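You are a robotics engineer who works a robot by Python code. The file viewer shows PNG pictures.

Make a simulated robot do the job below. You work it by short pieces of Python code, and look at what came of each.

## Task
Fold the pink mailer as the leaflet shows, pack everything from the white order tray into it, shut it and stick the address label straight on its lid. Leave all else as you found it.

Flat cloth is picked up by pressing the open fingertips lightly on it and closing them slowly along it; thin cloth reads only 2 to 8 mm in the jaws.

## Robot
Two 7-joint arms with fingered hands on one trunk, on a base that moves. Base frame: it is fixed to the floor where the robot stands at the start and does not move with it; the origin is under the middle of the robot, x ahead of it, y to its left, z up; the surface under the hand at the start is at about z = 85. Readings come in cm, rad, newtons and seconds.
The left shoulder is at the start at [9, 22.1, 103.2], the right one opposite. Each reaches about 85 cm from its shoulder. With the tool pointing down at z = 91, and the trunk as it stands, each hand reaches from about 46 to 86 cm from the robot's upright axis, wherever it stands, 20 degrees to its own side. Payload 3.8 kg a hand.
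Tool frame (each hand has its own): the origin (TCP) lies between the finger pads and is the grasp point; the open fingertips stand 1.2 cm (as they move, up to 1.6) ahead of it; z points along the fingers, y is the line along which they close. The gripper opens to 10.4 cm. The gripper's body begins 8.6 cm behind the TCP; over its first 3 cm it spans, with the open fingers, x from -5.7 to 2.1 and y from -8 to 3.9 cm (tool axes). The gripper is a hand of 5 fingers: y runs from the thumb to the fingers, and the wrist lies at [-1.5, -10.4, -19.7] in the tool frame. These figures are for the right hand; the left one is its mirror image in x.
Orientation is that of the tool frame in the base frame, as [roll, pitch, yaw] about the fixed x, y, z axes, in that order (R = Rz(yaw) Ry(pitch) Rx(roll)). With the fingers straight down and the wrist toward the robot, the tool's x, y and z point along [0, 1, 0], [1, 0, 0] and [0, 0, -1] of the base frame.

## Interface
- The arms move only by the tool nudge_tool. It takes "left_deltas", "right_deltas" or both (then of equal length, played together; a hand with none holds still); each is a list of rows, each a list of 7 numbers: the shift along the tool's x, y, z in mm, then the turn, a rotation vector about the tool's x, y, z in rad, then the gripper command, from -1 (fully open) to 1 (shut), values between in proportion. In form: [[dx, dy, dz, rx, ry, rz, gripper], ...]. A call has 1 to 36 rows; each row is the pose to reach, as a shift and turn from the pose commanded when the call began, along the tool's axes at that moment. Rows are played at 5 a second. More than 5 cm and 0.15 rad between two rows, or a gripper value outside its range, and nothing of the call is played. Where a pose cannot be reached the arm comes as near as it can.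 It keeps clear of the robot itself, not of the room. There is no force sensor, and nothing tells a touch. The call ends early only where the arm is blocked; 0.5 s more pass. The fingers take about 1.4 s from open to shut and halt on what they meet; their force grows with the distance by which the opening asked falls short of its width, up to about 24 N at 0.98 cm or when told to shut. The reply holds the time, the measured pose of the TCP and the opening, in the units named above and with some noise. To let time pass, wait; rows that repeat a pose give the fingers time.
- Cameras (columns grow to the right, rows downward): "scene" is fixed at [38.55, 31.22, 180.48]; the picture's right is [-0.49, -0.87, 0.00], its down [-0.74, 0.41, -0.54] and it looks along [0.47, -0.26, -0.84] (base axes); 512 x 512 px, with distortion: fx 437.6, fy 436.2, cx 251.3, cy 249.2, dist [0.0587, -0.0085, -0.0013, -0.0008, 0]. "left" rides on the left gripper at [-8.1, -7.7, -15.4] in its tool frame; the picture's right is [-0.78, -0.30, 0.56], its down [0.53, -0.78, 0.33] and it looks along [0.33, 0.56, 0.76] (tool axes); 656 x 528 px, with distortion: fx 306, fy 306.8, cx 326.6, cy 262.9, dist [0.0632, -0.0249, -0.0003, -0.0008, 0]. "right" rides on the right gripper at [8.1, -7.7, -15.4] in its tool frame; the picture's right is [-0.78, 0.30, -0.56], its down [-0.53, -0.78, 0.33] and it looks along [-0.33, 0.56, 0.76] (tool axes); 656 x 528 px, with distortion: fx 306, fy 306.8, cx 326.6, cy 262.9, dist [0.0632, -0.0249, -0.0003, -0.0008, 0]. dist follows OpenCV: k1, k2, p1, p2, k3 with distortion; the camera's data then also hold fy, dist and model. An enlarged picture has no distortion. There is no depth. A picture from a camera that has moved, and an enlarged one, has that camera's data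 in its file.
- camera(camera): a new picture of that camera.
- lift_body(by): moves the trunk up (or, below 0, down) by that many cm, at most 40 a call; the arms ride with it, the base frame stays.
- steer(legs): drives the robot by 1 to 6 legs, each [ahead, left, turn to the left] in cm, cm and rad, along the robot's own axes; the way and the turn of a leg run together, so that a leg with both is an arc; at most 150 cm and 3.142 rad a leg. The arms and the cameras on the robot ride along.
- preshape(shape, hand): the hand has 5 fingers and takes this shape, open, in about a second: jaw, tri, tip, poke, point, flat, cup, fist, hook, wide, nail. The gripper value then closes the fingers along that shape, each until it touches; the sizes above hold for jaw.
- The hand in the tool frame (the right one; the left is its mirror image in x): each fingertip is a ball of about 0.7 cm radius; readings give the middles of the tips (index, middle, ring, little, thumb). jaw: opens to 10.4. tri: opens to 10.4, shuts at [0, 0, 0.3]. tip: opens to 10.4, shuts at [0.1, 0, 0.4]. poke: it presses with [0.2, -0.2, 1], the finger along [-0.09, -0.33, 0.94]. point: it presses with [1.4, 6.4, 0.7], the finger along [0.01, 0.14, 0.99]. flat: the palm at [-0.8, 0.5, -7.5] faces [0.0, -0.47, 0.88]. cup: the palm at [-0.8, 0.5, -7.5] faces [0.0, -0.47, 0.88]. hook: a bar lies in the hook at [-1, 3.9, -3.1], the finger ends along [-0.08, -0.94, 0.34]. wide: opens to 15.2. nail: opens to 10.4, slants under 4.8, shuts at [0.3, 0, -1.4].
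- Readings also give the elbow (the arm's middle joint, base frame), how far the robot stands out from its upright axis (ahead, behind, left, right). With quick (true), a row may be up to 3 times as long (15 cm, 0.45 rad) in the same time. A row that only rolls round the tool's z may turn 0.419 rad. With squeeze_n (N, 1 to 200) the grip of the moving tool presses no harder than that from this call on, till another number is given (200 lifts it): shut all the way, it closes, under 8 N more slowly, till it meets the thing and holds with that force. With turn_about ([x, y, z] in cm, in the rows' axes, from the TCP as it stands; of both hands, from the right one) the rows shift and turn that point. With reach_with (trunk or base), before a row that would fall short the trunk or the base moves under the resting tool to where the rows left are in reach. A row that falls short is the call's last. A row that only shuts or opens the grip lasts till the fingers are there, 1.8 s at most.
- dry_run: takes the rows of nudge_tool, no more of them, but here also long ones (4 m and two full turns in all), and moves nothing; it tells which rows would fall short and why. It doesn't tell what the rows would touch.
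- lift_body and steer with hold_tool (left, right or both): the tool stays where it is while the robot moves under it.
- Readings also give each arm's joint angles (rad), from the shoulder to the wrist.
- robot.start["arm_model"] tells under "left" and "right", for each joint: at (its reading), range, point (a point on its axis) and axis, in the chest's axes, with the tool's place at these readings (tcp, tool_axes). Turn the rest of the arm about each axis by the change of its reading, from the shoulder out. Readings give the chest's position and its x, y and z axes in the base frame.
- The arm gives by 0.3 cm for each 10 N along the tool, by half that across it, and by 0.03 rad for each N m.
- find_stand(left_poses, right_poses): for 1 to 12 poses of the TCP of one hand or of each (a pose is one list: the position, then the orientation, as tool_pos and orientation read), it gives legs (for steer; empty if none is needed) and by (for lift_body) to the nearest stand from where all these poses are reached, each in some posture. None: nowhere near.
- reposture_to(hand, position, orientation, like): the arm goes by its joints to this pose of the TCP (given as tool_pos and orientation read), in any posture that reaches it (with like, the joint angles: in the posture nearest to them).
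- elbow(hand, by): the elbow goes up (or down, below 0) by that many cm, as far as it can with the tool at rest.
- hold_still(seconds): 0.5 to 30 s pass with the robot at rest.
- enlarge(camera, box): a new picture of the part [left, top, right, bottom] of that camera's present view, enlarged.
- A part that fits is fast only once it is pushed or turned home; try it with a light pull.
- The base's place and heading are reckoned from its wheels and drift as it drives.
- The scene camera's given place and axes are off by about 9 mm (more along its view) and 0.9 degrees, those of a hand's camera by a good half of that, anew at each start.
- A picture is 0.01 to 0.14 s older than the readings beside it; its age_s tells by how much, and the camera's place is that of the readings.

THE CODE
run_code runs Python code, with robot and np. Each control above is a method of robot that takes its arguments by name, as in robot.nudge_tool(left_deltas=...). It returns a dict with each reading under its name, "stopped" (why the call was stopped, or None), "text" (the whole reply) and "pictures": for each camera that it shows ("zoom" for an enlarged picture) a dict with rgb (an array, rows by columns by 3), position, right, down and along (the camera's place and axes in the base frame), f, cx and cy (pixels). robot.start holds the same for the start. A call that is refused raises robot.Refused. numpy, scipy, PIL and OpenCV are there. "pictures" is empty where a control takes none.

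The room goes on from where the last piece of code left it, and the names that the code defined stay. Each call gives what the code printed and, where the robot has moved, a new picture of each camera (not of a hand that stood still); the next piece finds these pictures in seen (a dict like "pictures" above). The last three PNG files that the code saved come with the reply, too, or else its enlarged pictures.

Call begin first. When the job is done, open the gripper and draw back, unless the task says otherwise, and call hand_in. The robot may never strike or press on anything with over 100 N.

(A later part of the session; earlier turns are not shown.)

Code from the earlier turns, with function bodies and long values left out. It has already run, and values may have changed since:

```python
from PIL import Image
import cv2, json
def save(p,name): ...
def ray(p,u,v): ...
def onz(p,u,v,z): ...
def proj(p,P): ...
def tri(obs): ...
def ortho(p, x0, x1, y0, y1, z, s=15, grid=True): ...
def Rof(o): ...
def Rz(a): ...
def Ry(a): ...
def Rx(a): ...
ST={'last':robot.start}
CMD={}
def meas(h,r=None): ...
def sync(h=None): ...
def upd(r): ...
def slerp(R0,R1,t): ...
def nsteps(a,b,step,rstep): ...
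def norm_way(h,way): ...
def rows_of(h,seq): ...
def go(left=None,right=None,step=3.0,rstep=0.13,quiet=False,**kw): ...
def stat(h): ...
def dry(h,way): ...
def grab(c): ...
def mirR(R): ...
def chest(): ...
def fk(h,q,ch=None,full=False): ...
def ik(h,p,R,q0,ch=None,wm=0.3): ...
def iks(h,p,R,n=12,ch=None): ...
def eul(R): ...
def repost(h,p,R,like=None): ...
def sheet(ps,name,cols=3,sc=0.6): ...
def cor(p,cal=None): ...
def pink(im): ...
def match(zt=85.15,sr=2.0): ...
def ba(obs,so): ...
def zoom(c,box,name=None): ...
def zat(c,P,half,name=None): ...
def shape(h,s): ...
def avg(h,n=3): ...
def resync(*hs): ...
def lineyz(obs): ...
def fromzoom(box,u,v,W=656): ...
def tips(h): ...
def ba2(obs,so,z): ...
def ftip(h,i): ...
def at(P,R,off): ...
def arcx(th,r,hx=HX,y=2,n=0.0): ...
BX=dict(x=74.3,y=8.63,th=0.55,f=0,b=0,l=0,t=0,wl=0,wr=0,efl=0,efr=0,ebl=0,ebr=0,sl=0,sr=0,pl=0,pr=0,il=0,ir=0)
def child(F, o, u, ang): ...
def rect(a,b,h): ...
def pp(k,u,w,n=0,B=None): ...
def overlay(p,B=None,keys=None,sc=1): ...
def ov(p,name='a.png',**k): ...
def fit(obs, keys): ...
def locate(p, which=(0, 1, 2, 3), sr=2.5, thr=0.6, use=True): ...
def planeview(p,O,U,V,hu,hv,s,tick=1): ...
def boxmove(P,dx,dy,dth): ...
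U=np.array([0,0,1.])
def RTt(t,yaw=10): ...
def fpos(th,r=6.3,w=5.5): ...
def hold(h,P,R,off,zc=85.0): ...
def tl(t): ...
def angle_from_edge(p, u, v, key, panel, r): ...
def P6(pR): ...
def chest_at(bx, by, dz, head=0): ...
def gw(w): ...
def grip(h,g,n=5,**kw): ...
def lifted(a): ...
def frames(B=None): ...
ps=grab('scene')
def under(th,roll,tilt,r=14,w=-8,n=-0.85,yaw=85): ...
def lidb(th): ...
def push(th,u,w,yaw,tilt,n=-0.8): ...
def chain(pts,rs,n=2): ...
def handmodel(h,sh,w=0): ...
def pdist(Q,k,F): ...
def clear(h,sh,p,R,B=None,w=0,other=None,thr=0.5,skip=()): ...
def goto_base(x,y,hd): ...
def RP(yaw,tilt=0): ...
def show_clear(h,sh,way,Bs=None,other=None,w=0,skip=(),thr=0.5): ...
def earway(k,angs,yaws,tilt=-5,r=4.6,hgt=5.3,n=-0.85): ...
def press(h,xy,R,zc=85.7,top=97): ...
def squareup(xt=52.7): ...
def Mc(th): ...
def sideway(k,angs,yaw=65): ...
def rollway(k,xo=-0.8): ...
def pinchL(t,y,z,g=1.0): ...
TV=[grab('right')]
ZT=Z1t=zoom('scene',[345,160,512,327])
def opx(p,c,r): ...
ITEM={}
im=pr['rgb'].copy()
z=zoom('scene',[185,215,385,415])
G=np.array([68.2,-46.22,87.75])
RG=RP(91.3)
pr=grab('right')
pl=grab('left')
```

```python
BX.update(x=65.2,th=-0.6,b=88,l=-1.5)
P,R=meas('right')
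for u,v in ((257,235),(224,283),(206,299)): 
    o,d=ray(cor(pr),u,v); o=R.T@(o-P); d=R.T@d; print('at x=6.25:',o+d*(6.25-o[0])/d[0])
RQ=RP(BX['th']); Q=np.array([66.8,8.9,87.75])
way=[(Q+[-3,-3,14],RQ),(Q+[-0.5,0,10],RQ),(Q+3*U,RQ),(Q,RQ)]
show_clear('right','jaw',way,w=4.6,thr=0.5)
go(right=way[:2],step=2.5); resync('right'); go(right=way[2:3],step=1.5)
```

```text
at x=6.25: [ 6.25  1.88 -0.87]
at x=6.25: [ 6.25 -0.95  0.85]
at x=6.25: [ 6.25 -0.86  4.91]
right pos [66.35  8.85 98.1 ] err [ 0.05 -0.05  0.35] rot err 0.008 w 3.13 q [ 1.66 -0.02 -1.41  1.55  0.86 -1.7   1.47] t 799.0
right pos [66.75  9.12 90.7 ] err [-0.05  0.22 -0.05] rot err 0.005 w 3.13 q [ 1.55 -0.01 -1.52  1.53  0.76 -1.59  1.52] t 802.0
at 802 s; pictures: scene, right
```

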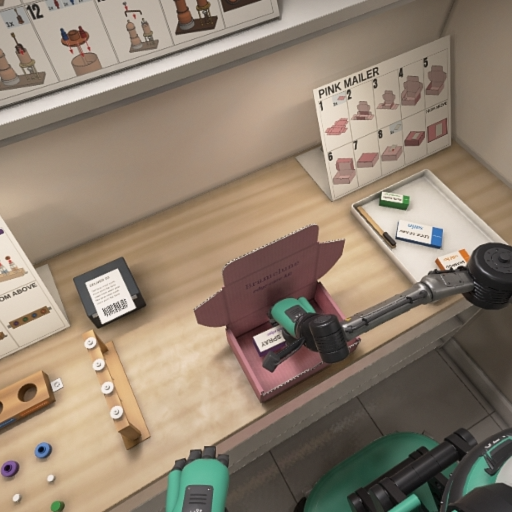

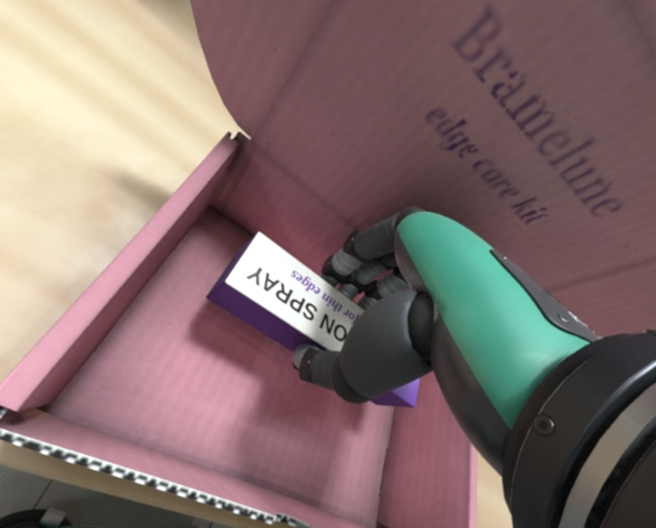

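```python
go(right=[(Q+0.8*U,RQ),(Q+[0,0,0.0],RQ)],step=0.5); grip('right',gw(4.6),n=4)
go(right=[(Q+4*U,RQ)],step=1.2,quiet=True)
pr=grab('right'); a=ortho(cor(pr),55,75,-5,21,88.8,20)
go(right=[([62,9,91.7],RQ,gw(2))],quiet=True); upd(robot.hold_still(seconds=0.5)); FR=ftip('right',1); print(FR)
Rp=RP(BX['th'],14)
way=[at([63,7.9,87.4],Rp,FR),at([67.7,7.9,87.4],Rp,FR)]
show_clear('right','jaw',way,w=2,thr=0.4); print(pp('base',7.55,0))
Image.fromarray(a).save('a.png')
```

```text
right pos [66.79  9.07 87.82] err [-0.01  0.17  0.07] rot err 0.005 w 3.12 q [ 1.53 -0.01 -1.57  1.51  0.73 -1.54  1.55] t 803.8
right width 4.55 [[0.62, 2.91, 0.43], [-1.13, 2.97, 0.38], [-2.77, 3.09, 0.08], [-4.37, 3.2, -1.19], [-0.01, -3.18, 0.34]]
[-1.11  1.72  0.44]
  0 ['thumb-f -1.1']
[72.75  7.77 85.1 ]
at 809 s; pictures: scene, right, a.png
```

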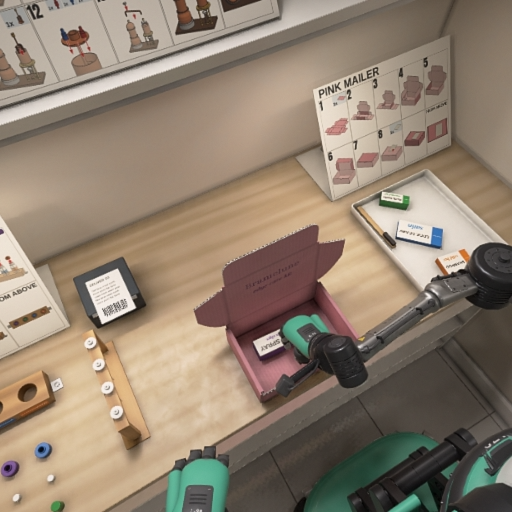

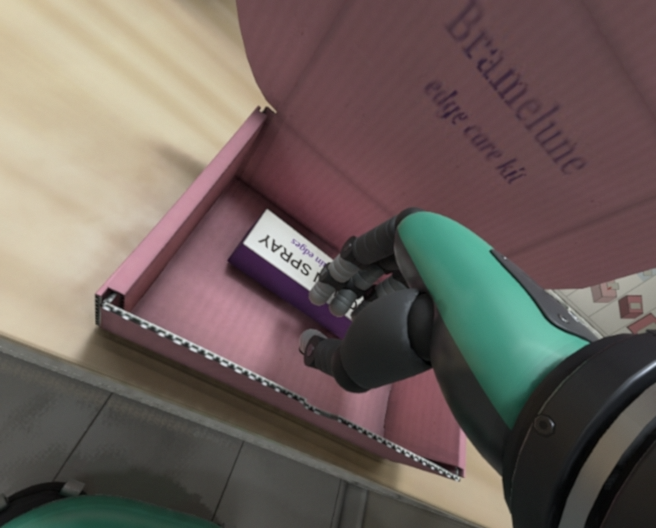

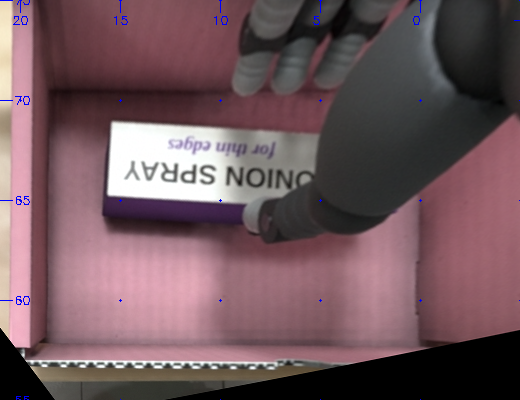

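```python
go(right=[([60,8,100],RQ)],quiet=True); shape('right','point'); IPR=ftip('right',0)
Rp=RP(10,-10)
way=[at([63.2,7.4,96],Rp,IPR),at([63.4,7.4,87.0],Rp,IPR),at([68.0,7.4,87.0],Rp,IPR)]
bad=[clear('right','point',p,R,thr=0.2) for p,R in way]; print(bad)
if not any(bad):
    go(right=way[:1],quiet=True); resync('right'); go(right=way[1:2],step=1.5,quiet=True); go(right=way[2:],step=0.5)
    go(right=[at([66.5,7.4,87.2],Rp,IPR),at([66,6,99],Rp,IPR),([60,-4,102],RP(25))],quiet=True)
    shape('right','jaw'); pr=grab('right'); Image.fromarray(ortho(cor(pr),55,75,-5,21,88.8,20)).save('a.png')
```

```text
right point 0.01 [[1.4, 6.32, -0.15], [-1.0, -0.78, -5.26], [-2.45, -0.93, -5.71], [-3.61, -0.99, -6.32], [1.78, 3.31, -2.79]] None
[[], ['thumb-f -1.0'], []]
at 811 s; pictures: scene, right
```

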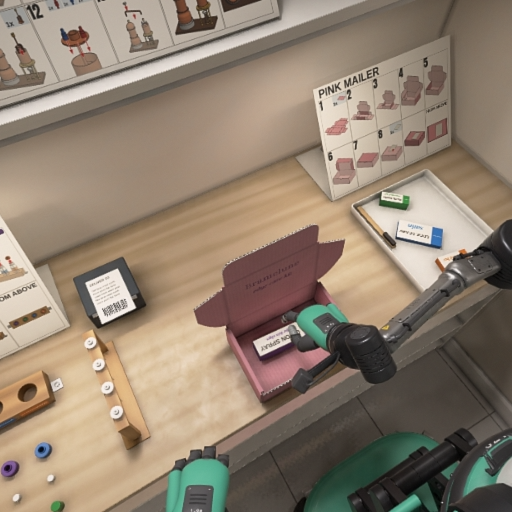

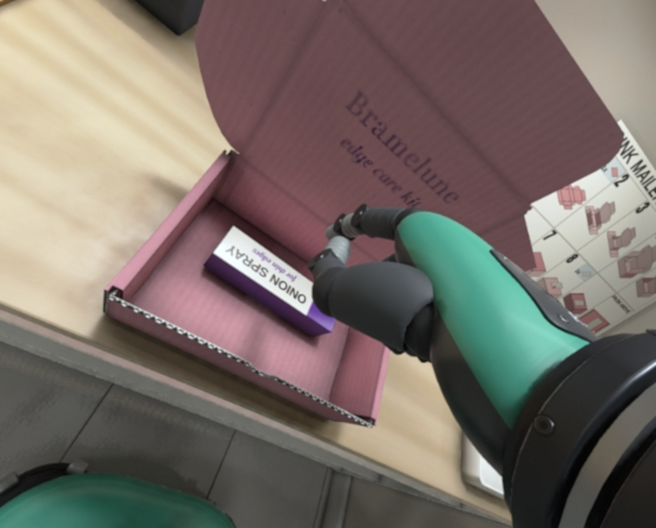

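```python
best=None
for yaw in (45,55,35,65):
    for t in (-15,-22,-8):
        Rp=RP(yaw,t); way=[at([63.5,7.6,96],Rp,IPR),at([63.6,7.6,87.1],Rp,IPR),at([68.0,7.6,87.1],Rp,IPR)]
        bad=[clear('right','point',p,R,thr=0.4) for p,R in way]
        if not any(bad) and best is None and 'every' in dry('right',way): best=way; print(yaw,t)
if best:
    way=best; Rp=way[0][1]
    go(right=way[:1],quiet=True); resync('right'); go(right=way[1:2],step=1.5,quiet=True); go(right=way[2:],step=0.5)
    go(right=[at([66.5,7.6,87.2],Rp,IPR),at([66,6,99],Rp,IPR),([58,-4,102],RP(25))],quiet=True)
    shape('right','jaw'); pr=grab('right'); Image.fromarray(ortho(cor(pr),55,75,-5,21,88.8,20)).save('a.png')
```

```text
45 -15
right pos [64.7   2.25 88.62] err [ 0.05 -0.02  0.03] rot err 0.004 w 9.59 q [ 1.55  0.28 -1.49  1.64  1.2  -1.29  0.58] t 818.4
right jaw 9.62 [[0.57, 5.95, 0.27], [-1.03, 5.45, 0.36], [-2.71, 5.18, 0.2], [-4.24, 4.92, -1.54], [0.18, -5.61, 0.18]] None
at 822 s; pictures: scene, right, a.png
```

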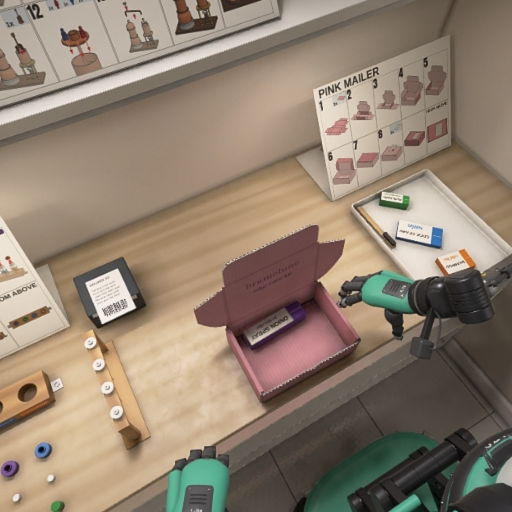

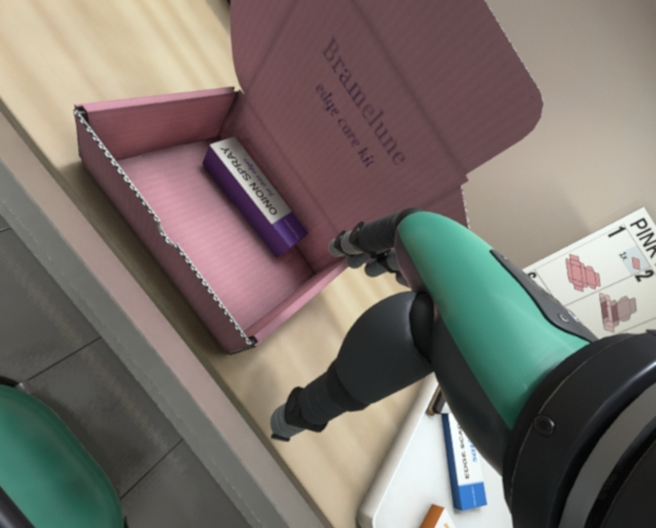

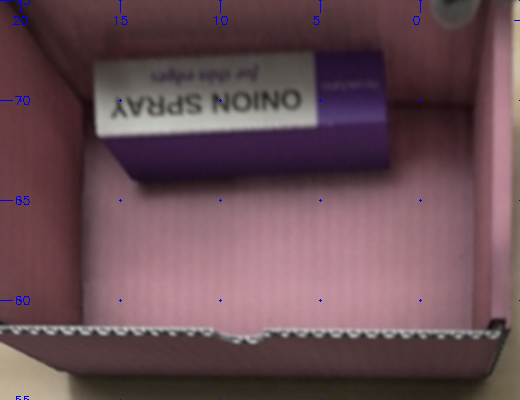

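```python
def pick(c,yaw,z,w,xo=0.6,tilt=0,sq=10,lift=13):
    R=RP(yaw,tilt); G=np.array([c[0],c[1],z])+R@[xo,0,0]
    t=dry('right',[(G+lift*U,R),(G,R)]).split('\n')[0]
    if 'every' not in t: print(t); return None
    go(right=[(G+lift*U,R,gw(w)),(G+5*U,R)],quiet=True); resync('right'); go(right=[(G+2*U,R),(G,R)],step=1)
    grip('right',1,n=7,squeeze_n=sq); G=meas('right')[0]
    p=CMD['right'][0]; go(right=[(p+1.5*U,R),(p+lift*U,R)],step=1.5); return G
go(right=[([66,-25,103],RP(-10))],quiet=True)
Gr=pick(ITEM['rose'].mean(0),-43.5,87.1,3.8)
```

```text
right pos [ 85.95 -36.4   87.51] err [-0.31  0.19  0.41] rot err 0.009 w 3.52 q [ 1.53  0.67 -1.48  1.19  0.81 -1.33  1.38] t 830.0
right width 2.19 [[0.65, 1.97, 0.34], [-1.11, 1.85, 0.43], [-2.8, 1.69, -0.03], [-4.31, 1.54, -1.28], [0.13, -1.96, 0.33]]
right pos [ 86.33 -36.43 100.16] err [0.07 0.16 0.06] rot err 0.006 w 2.18 q [ 1.71  0.65 -1.38  1.18  0.89 -1.53  1.24] t 835.2
at 835 s; pictures: scene, right
```

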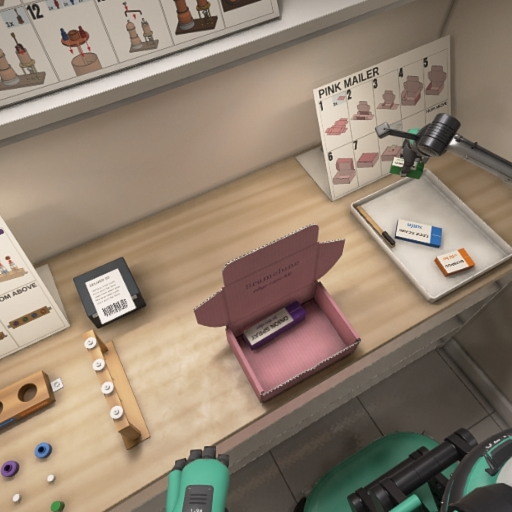

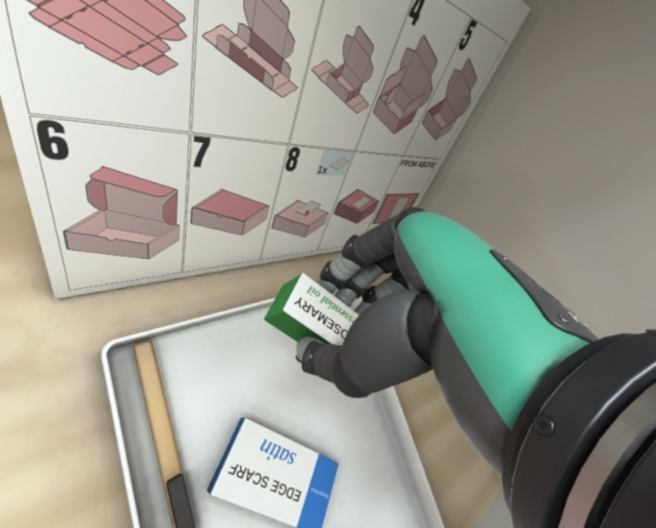

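```python
zoom('right',[180,120,440,260],'a.png'); print(Gr)
RQ=RP(89.4); Q=np.array([63.0,2.8,Gr[2]-0.08])
way=[([68,-24,102],RP(20)),(Q+[-1,-10,14],RP(70)),(Q+11*U,RQ),(Q+3*U,RQ),(Q,RQ)]
show_clear('right','jaw',way,w=3.6,thr=0.4)
go(right=way[:3],step=2.5); resync('right')
```

```text
[ 86.13 -36.41  87.2 ]
right pos [63.15  3.02 98.03] err [ 0.15  0.22 -0.09] rot err 0.008 w 2.19 q [ 1.58  0.4  -1.3   1.66  1.67 -1.18 -0.35] t 840.6
at 842 s; pictures: scene, right, a.png
```

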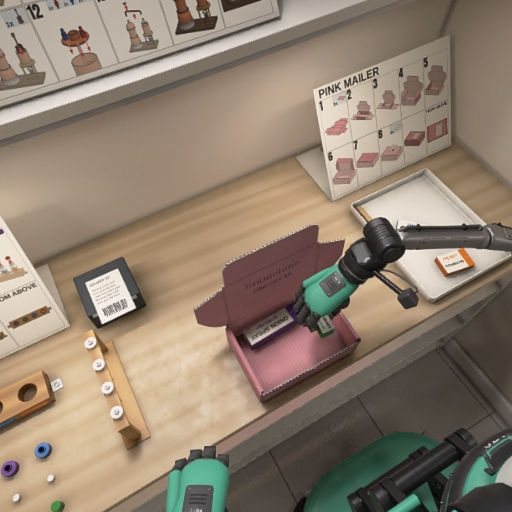

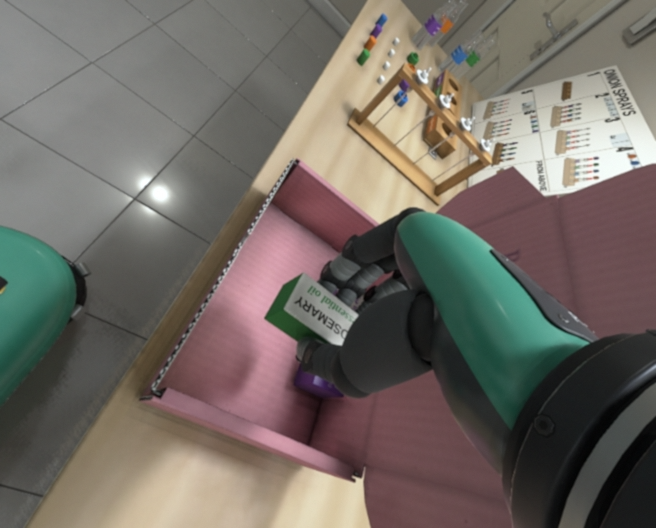

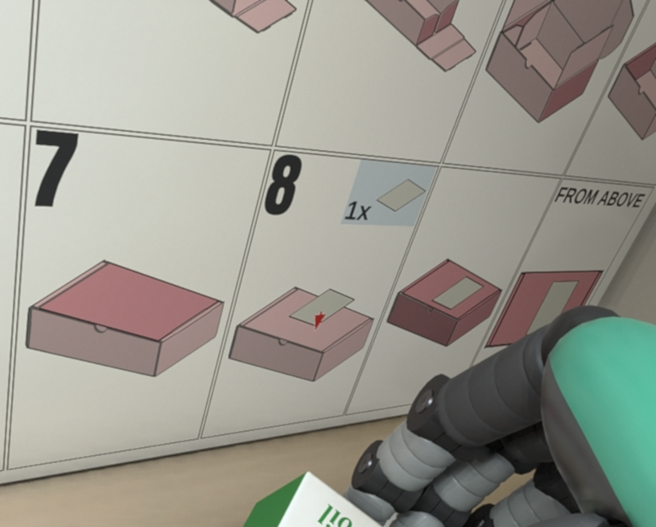

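```python
def place(Q,RQ,w,up=12):
    go(right=[(Q+2.5*U,RQ)],step=1.5,quiet=True); go(right=[(Q+0.6*U,RQ),(Q,RQ)],step=0.5); grip('right',gw(w),n=4)
    go(right=[(Q+1.5*U,RQ),(Q+up*U,RQ)],step=1.5,quiet=True)
place(Q+[0.35,0,0],RQ,3.5)
a=grab('right')
go(right=[([62,-14,102],RP(30))],quiet=True)
Gs=pick(ITEM['scarf'].mean(0),-45.5,86.55,6.7,xo=0.7); save(a,'a.png'); print(Gs)
```

```text
right pos [63.21  2.52 87.41] err [-0.14 -0.28  0.29] rot err 0.005 w 2.06 q [ 1.42  0.42 -1.41  1.65  1.55 -1.03 -0.42] t 845.3
right width 3.21 [[0.57, 2.47, 0.44], [-1.1, 2.55, 0.42], [-2.72, 2.48, -0.03], [-4.32, 2.76, -1.31], [-0.02, -2.59, 0.43]]
right pos [ 75.39 -35.85  86.64] err [ 0.42 -0.06  0.09] rot err 0.003 w 6.86 q [ 1.49  0.96 -1.51  1.75  0.77 -1.5   1.64] t 857.9
right width 4.71 [[0.56, 2.67, 0.36], [-1.05, 2.73, 0.41], [-2.77, 2.8, -0.04], [-4.29, 2.32, -1.22], [0.02, -3.76, 0.26]]
right pos [ 75.44 -35.87  99.45] err [ 0.47 -0.08 -0.1 ] rot err 0.003 w 4.67 q [ 1.71  0.96 -1.42  1.76  0.94 -1.7   1.5 ] t 862.6
[ 75.37 -35.87  86.62]
at 863 s; pictures: scene, right, a.png
```

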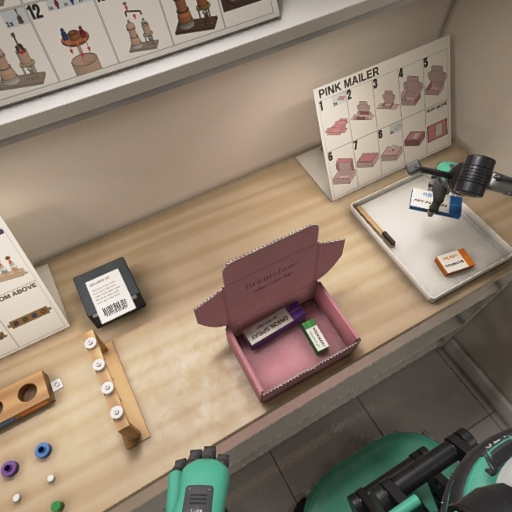

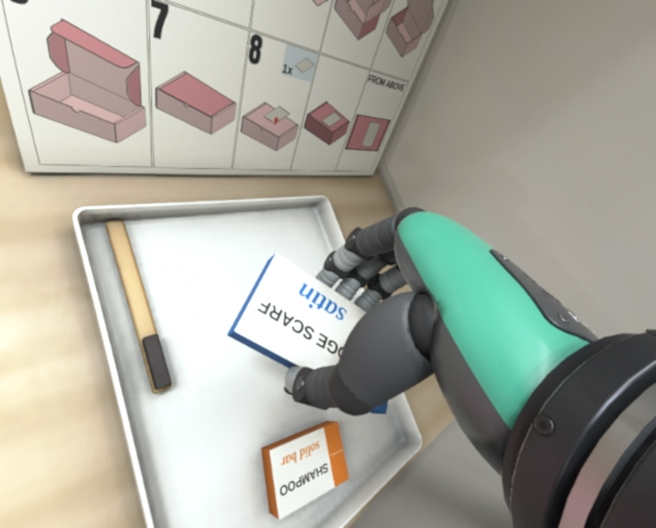

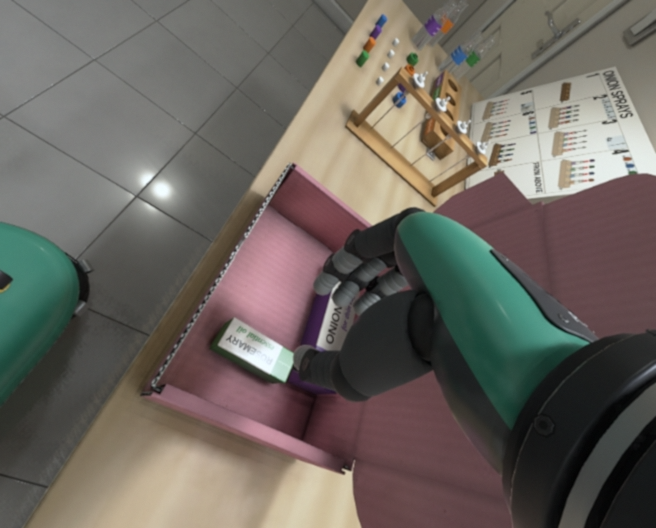

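```python
RQ=RP(-0.6); Q=np.array([63.4,11.6,Gs[2]-0.1])
way=[([66,-22,101],RP(-15)),(Q+[-1,-6,13],RQ),(Q+9.5*U,RQ),(Q+3*U,RQ),(Q,RQ)]
show_clear('right','jaw',way,w=5.6,thr=0.2,skip=('table',))
go(right=way[:3],step=2.5); resync('right'); go(right=[(Q+4*U,RQ)],step=1.5)
pr=grab('right'); sheet([ortho(cor(pr),55,75,-5,21,CMD['right'][0][2]-0.15,20),ortho(cor(pr),55,75,-5,21,85.2,20)],'a.png',2,1)
```

```text
right pos [63.92 11.28 95.78] err [ 0.52 -0.32 -0.24] rot err 0.004 w 4.7 q [ 1.71 -0.08 -1.52  1.54  0.92 -1.65  1.58] t 867.5
right pos [63.47 11.63 90.66] err [0.07 0.03 0.14] rot err 0.004 w 4.74 q [ 1.64 -0.09 -1.61  1.54  0.86 -1.58  1.65] t 870.2
at 870 s; pictures: scene, right, a.png
```

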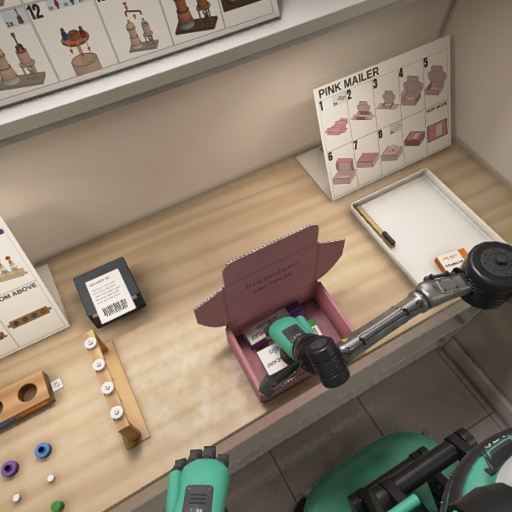

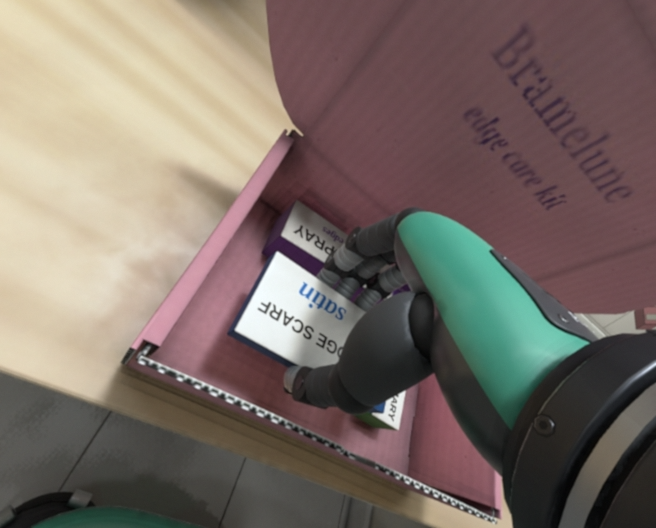

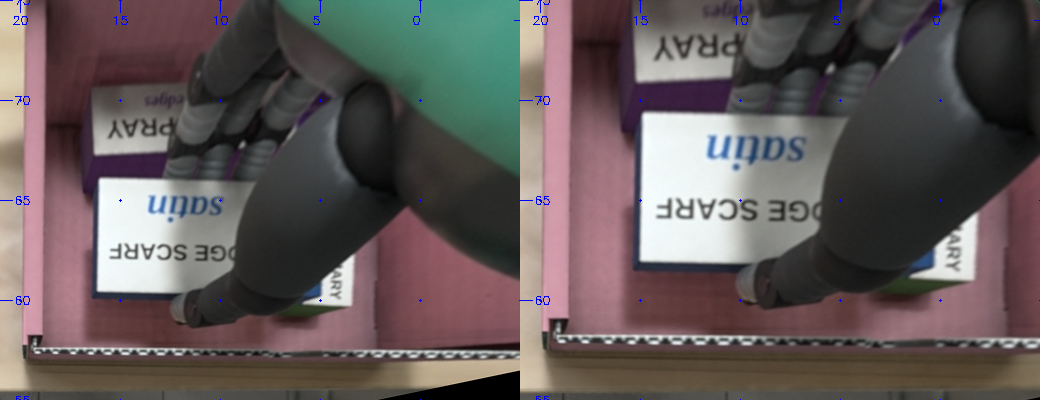

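```python
go(right=[(Q+[-0.2,0.2,0.7],RQ),(Q+[-0.2,0.2,-0.08],RQ)],step=0.6)
go(right=[(Q+[-0.45,0.2,0],RQ,gw(5.9))],quiet=True); upd(robot.hold_still(seconds=0.8)); print(ST['last']['right_fingertips'])
go(right=[(Q+[-0.45,0.2,1.5],RQ),(Q+[-0.45,0.2,12],RQ)],step=1.5,quiet=True)
a=grab('right'); Image.fromarray(ortho(cor(a),55,75,-5,21,86.4,20)).save('a.png')
go(right=[([62,-14,102],RP(0))],quiet=True)
Gh=pick(ITEM['shampoo'].mean(0)+[0.05,0,0],-9,86.85,5.8,xo=0.8); print(Gh)
```

```text
right pos [63.06 11.73 86.59] err [-0.14 -0.07  0.15] rot err 0.006 w 4.74 q [ 1.52 -0.1  -1.62  1.52  0.73 -1.58  1.65] t 872.3
[[0.59, 3.15, 0.44], [-1.03, 3.28, 0.42], [-2.7, 3.39, 0.05], [-4.25, 2.88, -1.27], [0.07, -4.39, 0.33]]
right pos [ 63.72 -37.35  86.83] err [ 0.25 -0.19 -0.02] rot err 0.005 w 5.85 q [ 1.43  1.52 -1.52  2.26  0.82 -1.04  1.12] t 884.1
right width 4.33 [[0.58, 2.9, 0.36], [-1.12, 2.88, 0.48], [-2.71, 2.82, 0.02], [-4.11, 2.49, -1.17], [0.1, -3.09, 0.34]]
right pos [ 63.65 -37.45  99.7 ] err [ 0.18 -0.29 -0.15] rot err 0.010 w 4.38 q [ 1.59  1.52 -1.27  2.27  1.17 -1.32  0.94] t 889.4
[ 63.71 -37.34  86.85]
at 889 s; pictures: scene, right, a.png
```

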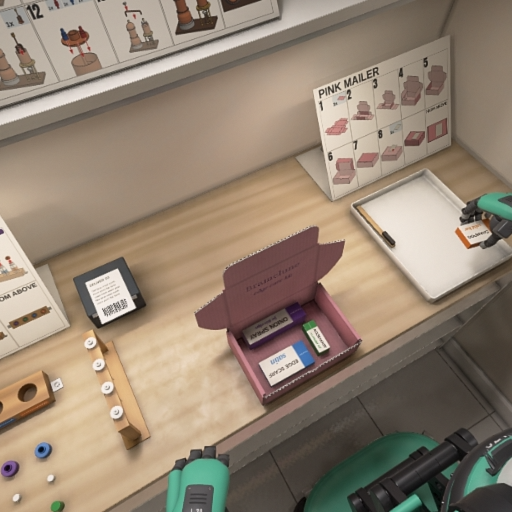

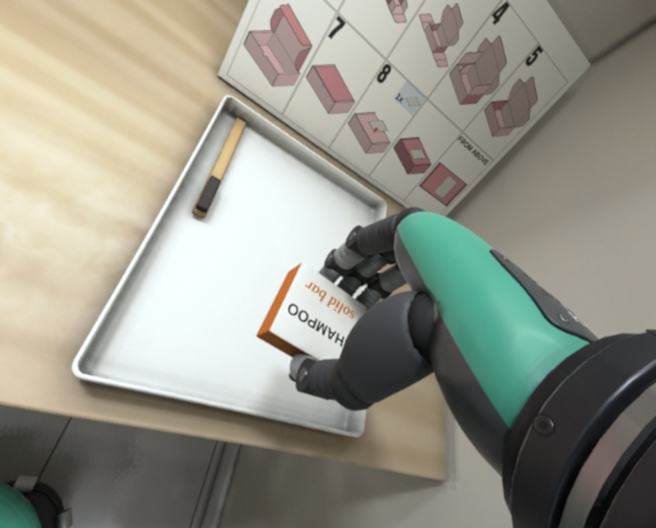

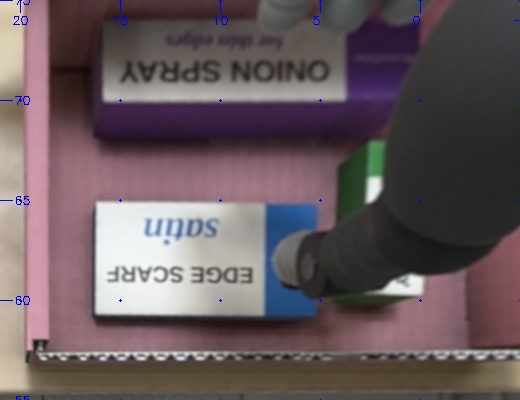

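```python
BX['x']=64.75
RQ=RP(-0.6); Q=np.array([63.3,11.7,Gh[2]+1.1])
way=[([64,-18,101],RP(-5)),(Q+[-1,-6,12],RQ),(Q+8.5*U,RQ),(Q+3*U,RQ),(Q,RQ)]
show_clear('right','jaw',way,w=5.8,thr=0.2)
go(right=way[:3],step=2.5); resync('right'); place(Q,RQ,5.7)
a=grab('right'); Image.fromarray(ortho(cor(a),55,75,-5,21,88.4,20)).save('a.png')
go(right=[([66,-16,102],RP(45)),([74,-36,99],RP(75))],quiet=True); upd(robot.hold_still(seconds=0.5))
pr=grab('right'); sheet([ortho(cor(pr),70,92,-34,-23,zz,36) for zz in (85.9,86.95)],'b.png',2,1)
```

```text
right pos [63.32 11.54 96.45] err [ 0.02 -0.16  0.  ] rot err 0.004 w 4.29 q [ 1.73 -0.09 -1.53  1.55  0.94 -1.65  1.61] t 894.2
right pos [63.54 11.6  88.05] err [ 0.24 -0.1   0.1 ] rot err 0.003 w 4.29 q [ 1.55 -0.09 -1.62  1.52  0.77 -1.58  1.64] t 898.4
right width 5.78 [[0.61, 3.57, 0.41], [-1.09, 3.54, 0.41], [-2.85, 3.63, 0.01], [-4.23, 3.81, -1.2], [0.01, -3.69, 0.32]]
at 907 s; pictures: scene, right, a.png, b.png
```

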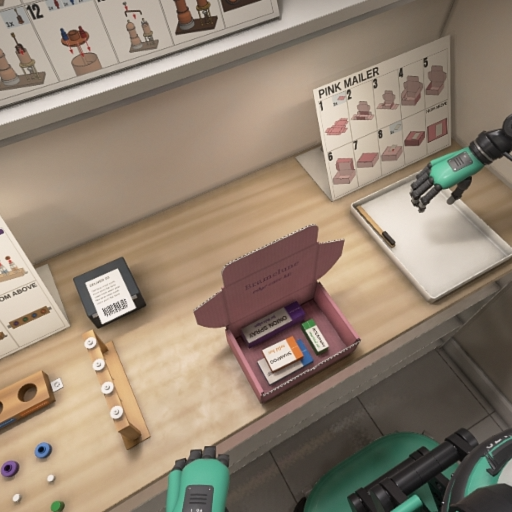

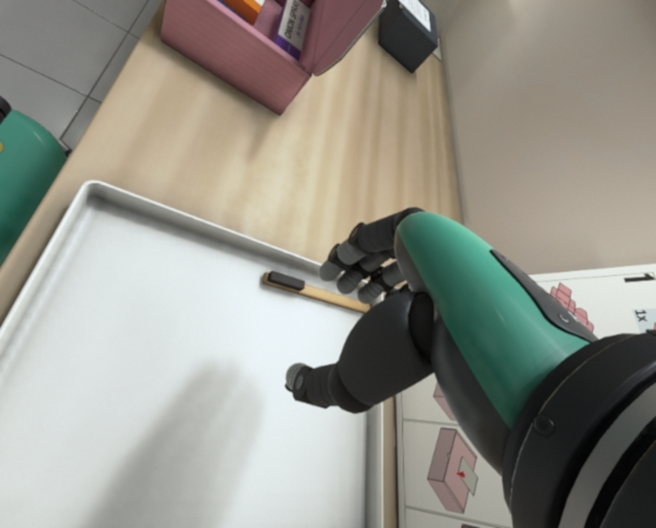

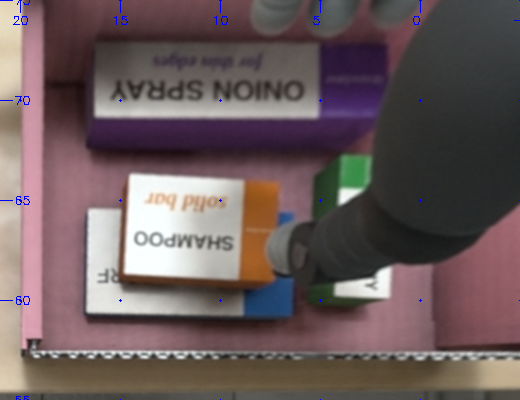

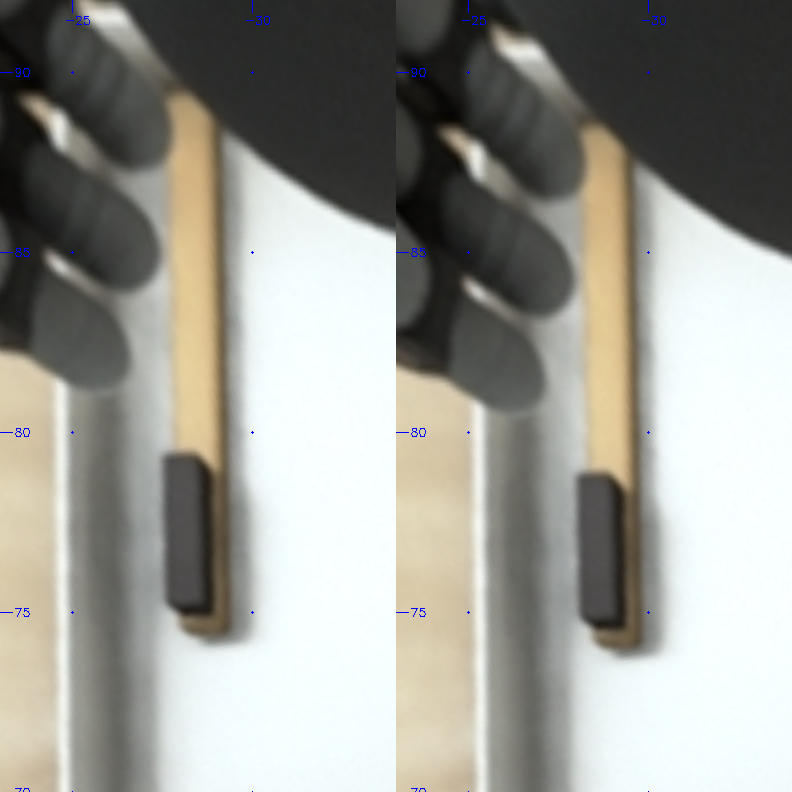

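```python
import inspect
stat()
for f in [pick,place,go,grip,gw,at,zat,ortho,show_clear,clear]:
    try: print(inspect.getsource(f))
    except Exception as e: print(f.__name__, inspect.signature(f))
ps=grab('scene'); pr=grab('right')
save(ps['rgb'],'s.png'); save(pr['rgb'],'r.png')
```

```text
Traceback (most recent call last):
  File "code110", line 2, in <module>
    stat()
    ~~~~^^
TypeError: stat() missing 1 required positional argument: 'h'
at 907 s; pictures: none, as the robot has not moved
```

```python
import inspect
stat('left'); stat('right')
ps=grab('scene'); pr=grab('right')
save(ps,'s.png'); save(pr,'r.png')
z=zat('scene',[66,8,92],90,'z.png')
```

```text
left pos [ 45.46  34.13 107.96] err [0.1  0.02 0.01] rot err 0.004 w 3.6 q [ 1.95  2.22 -1.24  2.29  2.06 -1.45 -0.37] t 907.3
right pos [ 74.26 -35.81  99.23] err [0.26 0.19 0.23] rot err 0.005 w 5.8 q [ 1.58  1.01 -1.23  1.29  1.99 -1.44 -1.04] t 907.3
at 907 s; pictures: s.png, r.png, z.png
```

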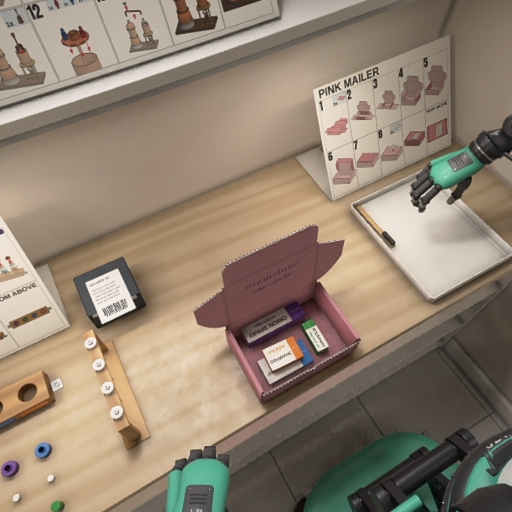

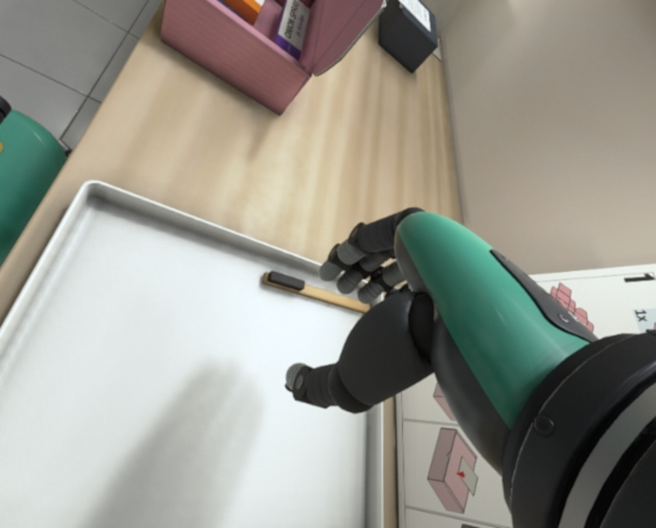

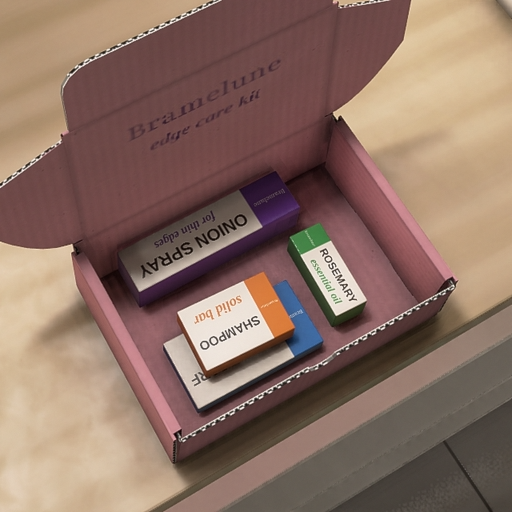

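```python
R=RP(90,15); G=np.array([76.9,-28.7,86.8])
print(dry('right',[(G+12*U,R),(G,R)]).split('\n')[0])
go(right=[(G+11*U,R,gw(1.8)),(G+5*U,R)],quiet=True); resync('right')
go(right=[(G+3*U,R)],step=1); upd(robot.hold_still(seconds=1))
print(tips('right'))
z1=zat('right',[77,-28.4,86.5],70,'z1.png'); z2=zat('scene',[77,-28.4,87.5],42,'z2.png')
for z,n in ((z1,'z1.png'),(z2,'z2.png')):
    im=z['rgb'].copy()
    for P in [(74.7,-28.05,86.95),(74.7,-29,86.95),(78.9,-28.05,86.95),(78.9,-29,86.95)]+[tuple(t) for t in tips('right')]:
        u,v=proj(cor(z),P)[0]; cv2.circle(im,(int(u),int(v)),2,(255,0,0),-1)
    Image.fromarray(im).save(n)
```

```text
every row is in reach
right pos [ 76.9  -28.8   89.88] err [ 0.   -0.1   0.08] rot err 0.005 w 1.95 q [ 1.39  0.74 -1.2   0.94  2.2  -1.44 -1.5 ] t 911.5
[[ 76.37 -27.17  89.84]
 [ 77.98 -27.09  89.82]
 [ 79.7  -27.16  90.3 ]
 [ 81.24 -27.27  91.57]
 [ 76.93 -30.26  89.08]]
at 913 s; pictures: scene, right, z1.png, z2.png
```

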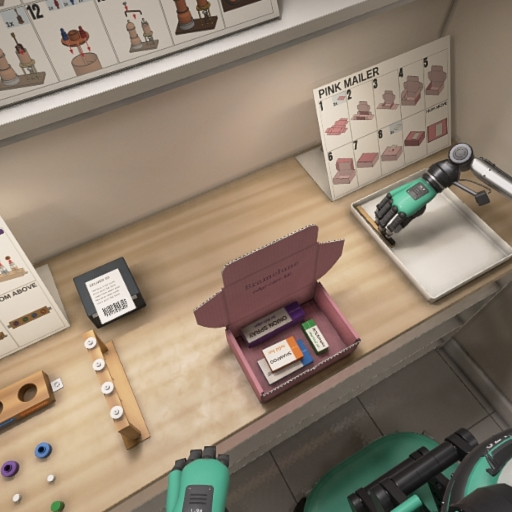

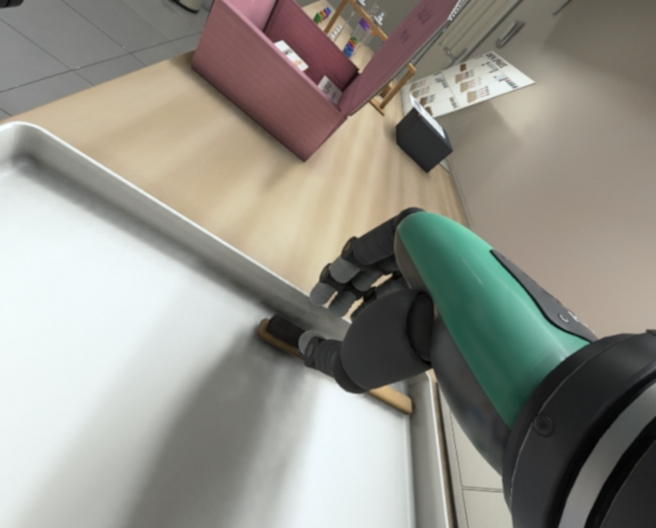

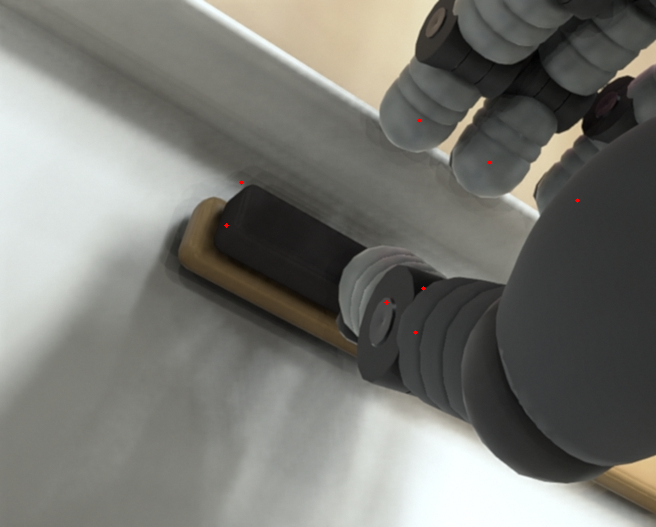

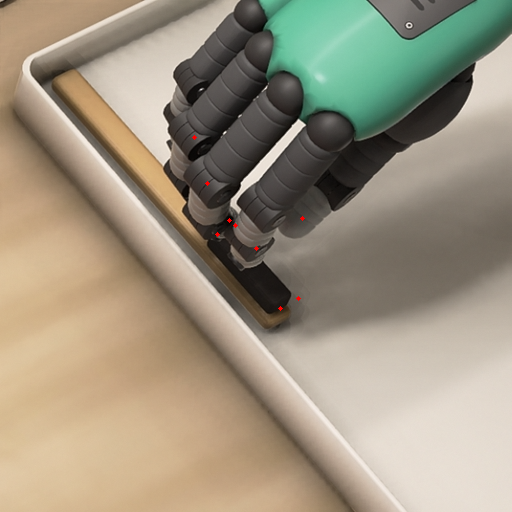

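```python
G=np.array([77.0,-28.7,86.8])
go(right=[(G+1.2*U,R),(G,R)],step=0.6); print(tips('right'))
grip('right',1,n=7,squeeze_n=8); print(tips('right'))
z1=zat('right',[77,-28.4,86.5],70)
go(right=[(G+[0,-0.3,1.0],R),(G+[-0.5,-1,4],R)],step=0.8)
z2=zat('right',[79,-29,89],110); z3=zat('scene',[80,-28.4,89],50)
sheet([z1,z2,z3],'a.png',3,0.75)
```

```text
right pos [ 76.83 -28.94  87.28] err [-0.17 -0.24  0.48] rot err 0.012 w 1.96 q [ 1.34  0.72 -1.19  0.9   2.19 -1.42 -1.56] t 914.2
[[ 76.3  -27.32  87.31]
 [ 77.9  -27.44  87.41]
 [ 79.64 -27.33  87.78]
 [ 81.17 -27.47  89.06]
 [ 76.85 -30.4   86.51]]
right width 0.94 [[0.61, 1.09, 0.44], [-1.1, 1.14, 0.34], [-2.73, 0.6, 0.0], [-4.3, 0.8, -1.21], [-0.01, -1.1, 0.29]]
[[ 76.21 -27.68  86.89]
 [ 77.92 -27.66  87.  ]
 [ 79.55 -28.27  87.18]
 [ 81.12 -28.39  88.4 ]
 [ 76.83 -29.84  86.46]]
right pos [ 76.5  -29.72  90.8 ] err [ 0.   -0.02  0.  ] rot err 0.003 w 0.9 q [ 1.41  0.78 -1.22  0.96  2.23 -1.45 -1.49] t 918.7
at 919 s; pictures: scene, right, a.png
```

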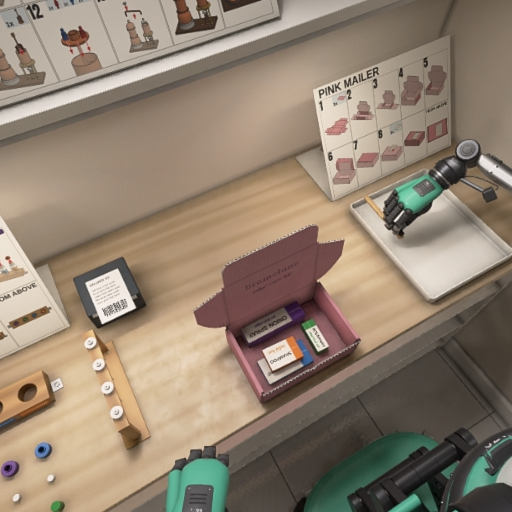

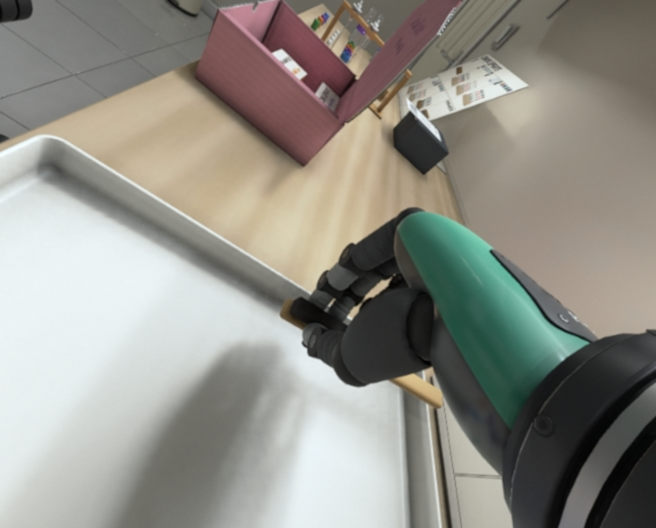

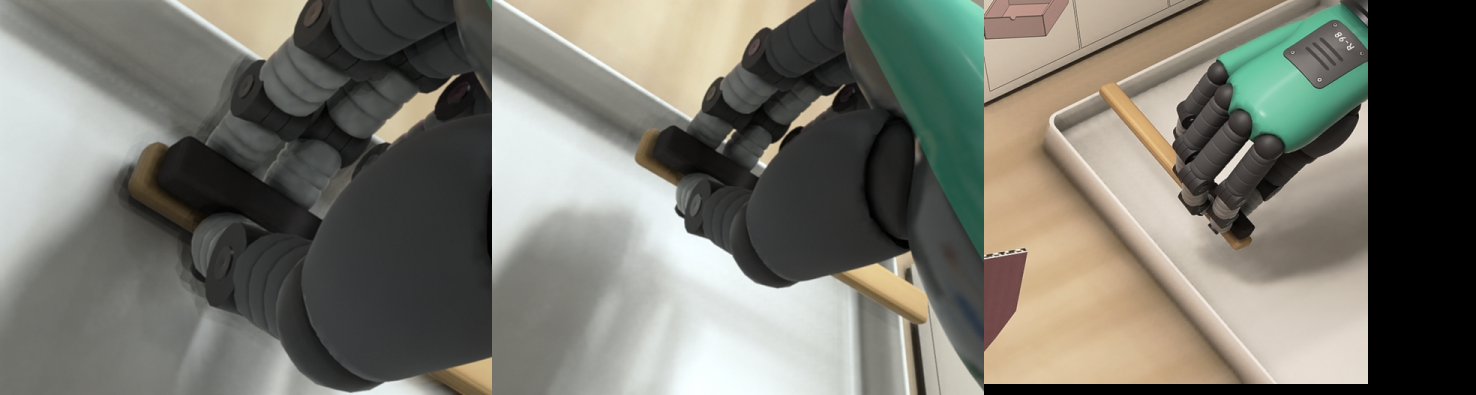

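```python
RQ=RP(0,15); Q=np.array([63.9,12.6,90.3])
way=[([75,-31,97],R),([68,-28,100],RP(50,15)),([63,-16,101],RP(15,15)),([63,0,101],RQ),(Q+10*U,RQ),(Q+5*U,RQ)]
print(dry('right',way+[(Q,RQ)]).split('\n')[0])
for p,Rr in way+[(Q,RQ)]: print(clear('right','jaw',np.array(p,float),Rr,w=1,other=('left','jaw')+meas('left')))
```

```text
every row is in reach
[]
[]
[]
[]
[]
[]
[]
at 919 s; pictures: scene
```

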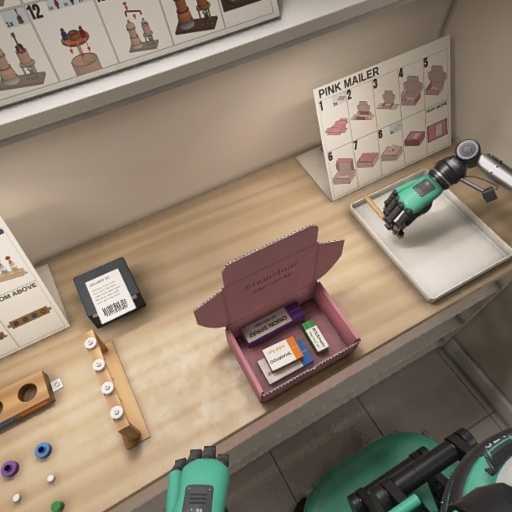

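```python
go(right=way,step=2,rstep=0.09); resync('right')
z2=zat('right',Q+[0,-3,0],150); z3=zat('scene',Q+[0,-4,2],75)
sheet([z2,z3],'a.png',2,1)
```

```text
right pos [63.72 12.58 95.28] err [-0.18 -0.02 -0.02] rot err 0.005 w 0.96 q [ 1.7  -0.13 -1.64  1.64  0.66 -1.68  1.75] t 927.0
at 929 s; pictures: scene, right, a.png
```

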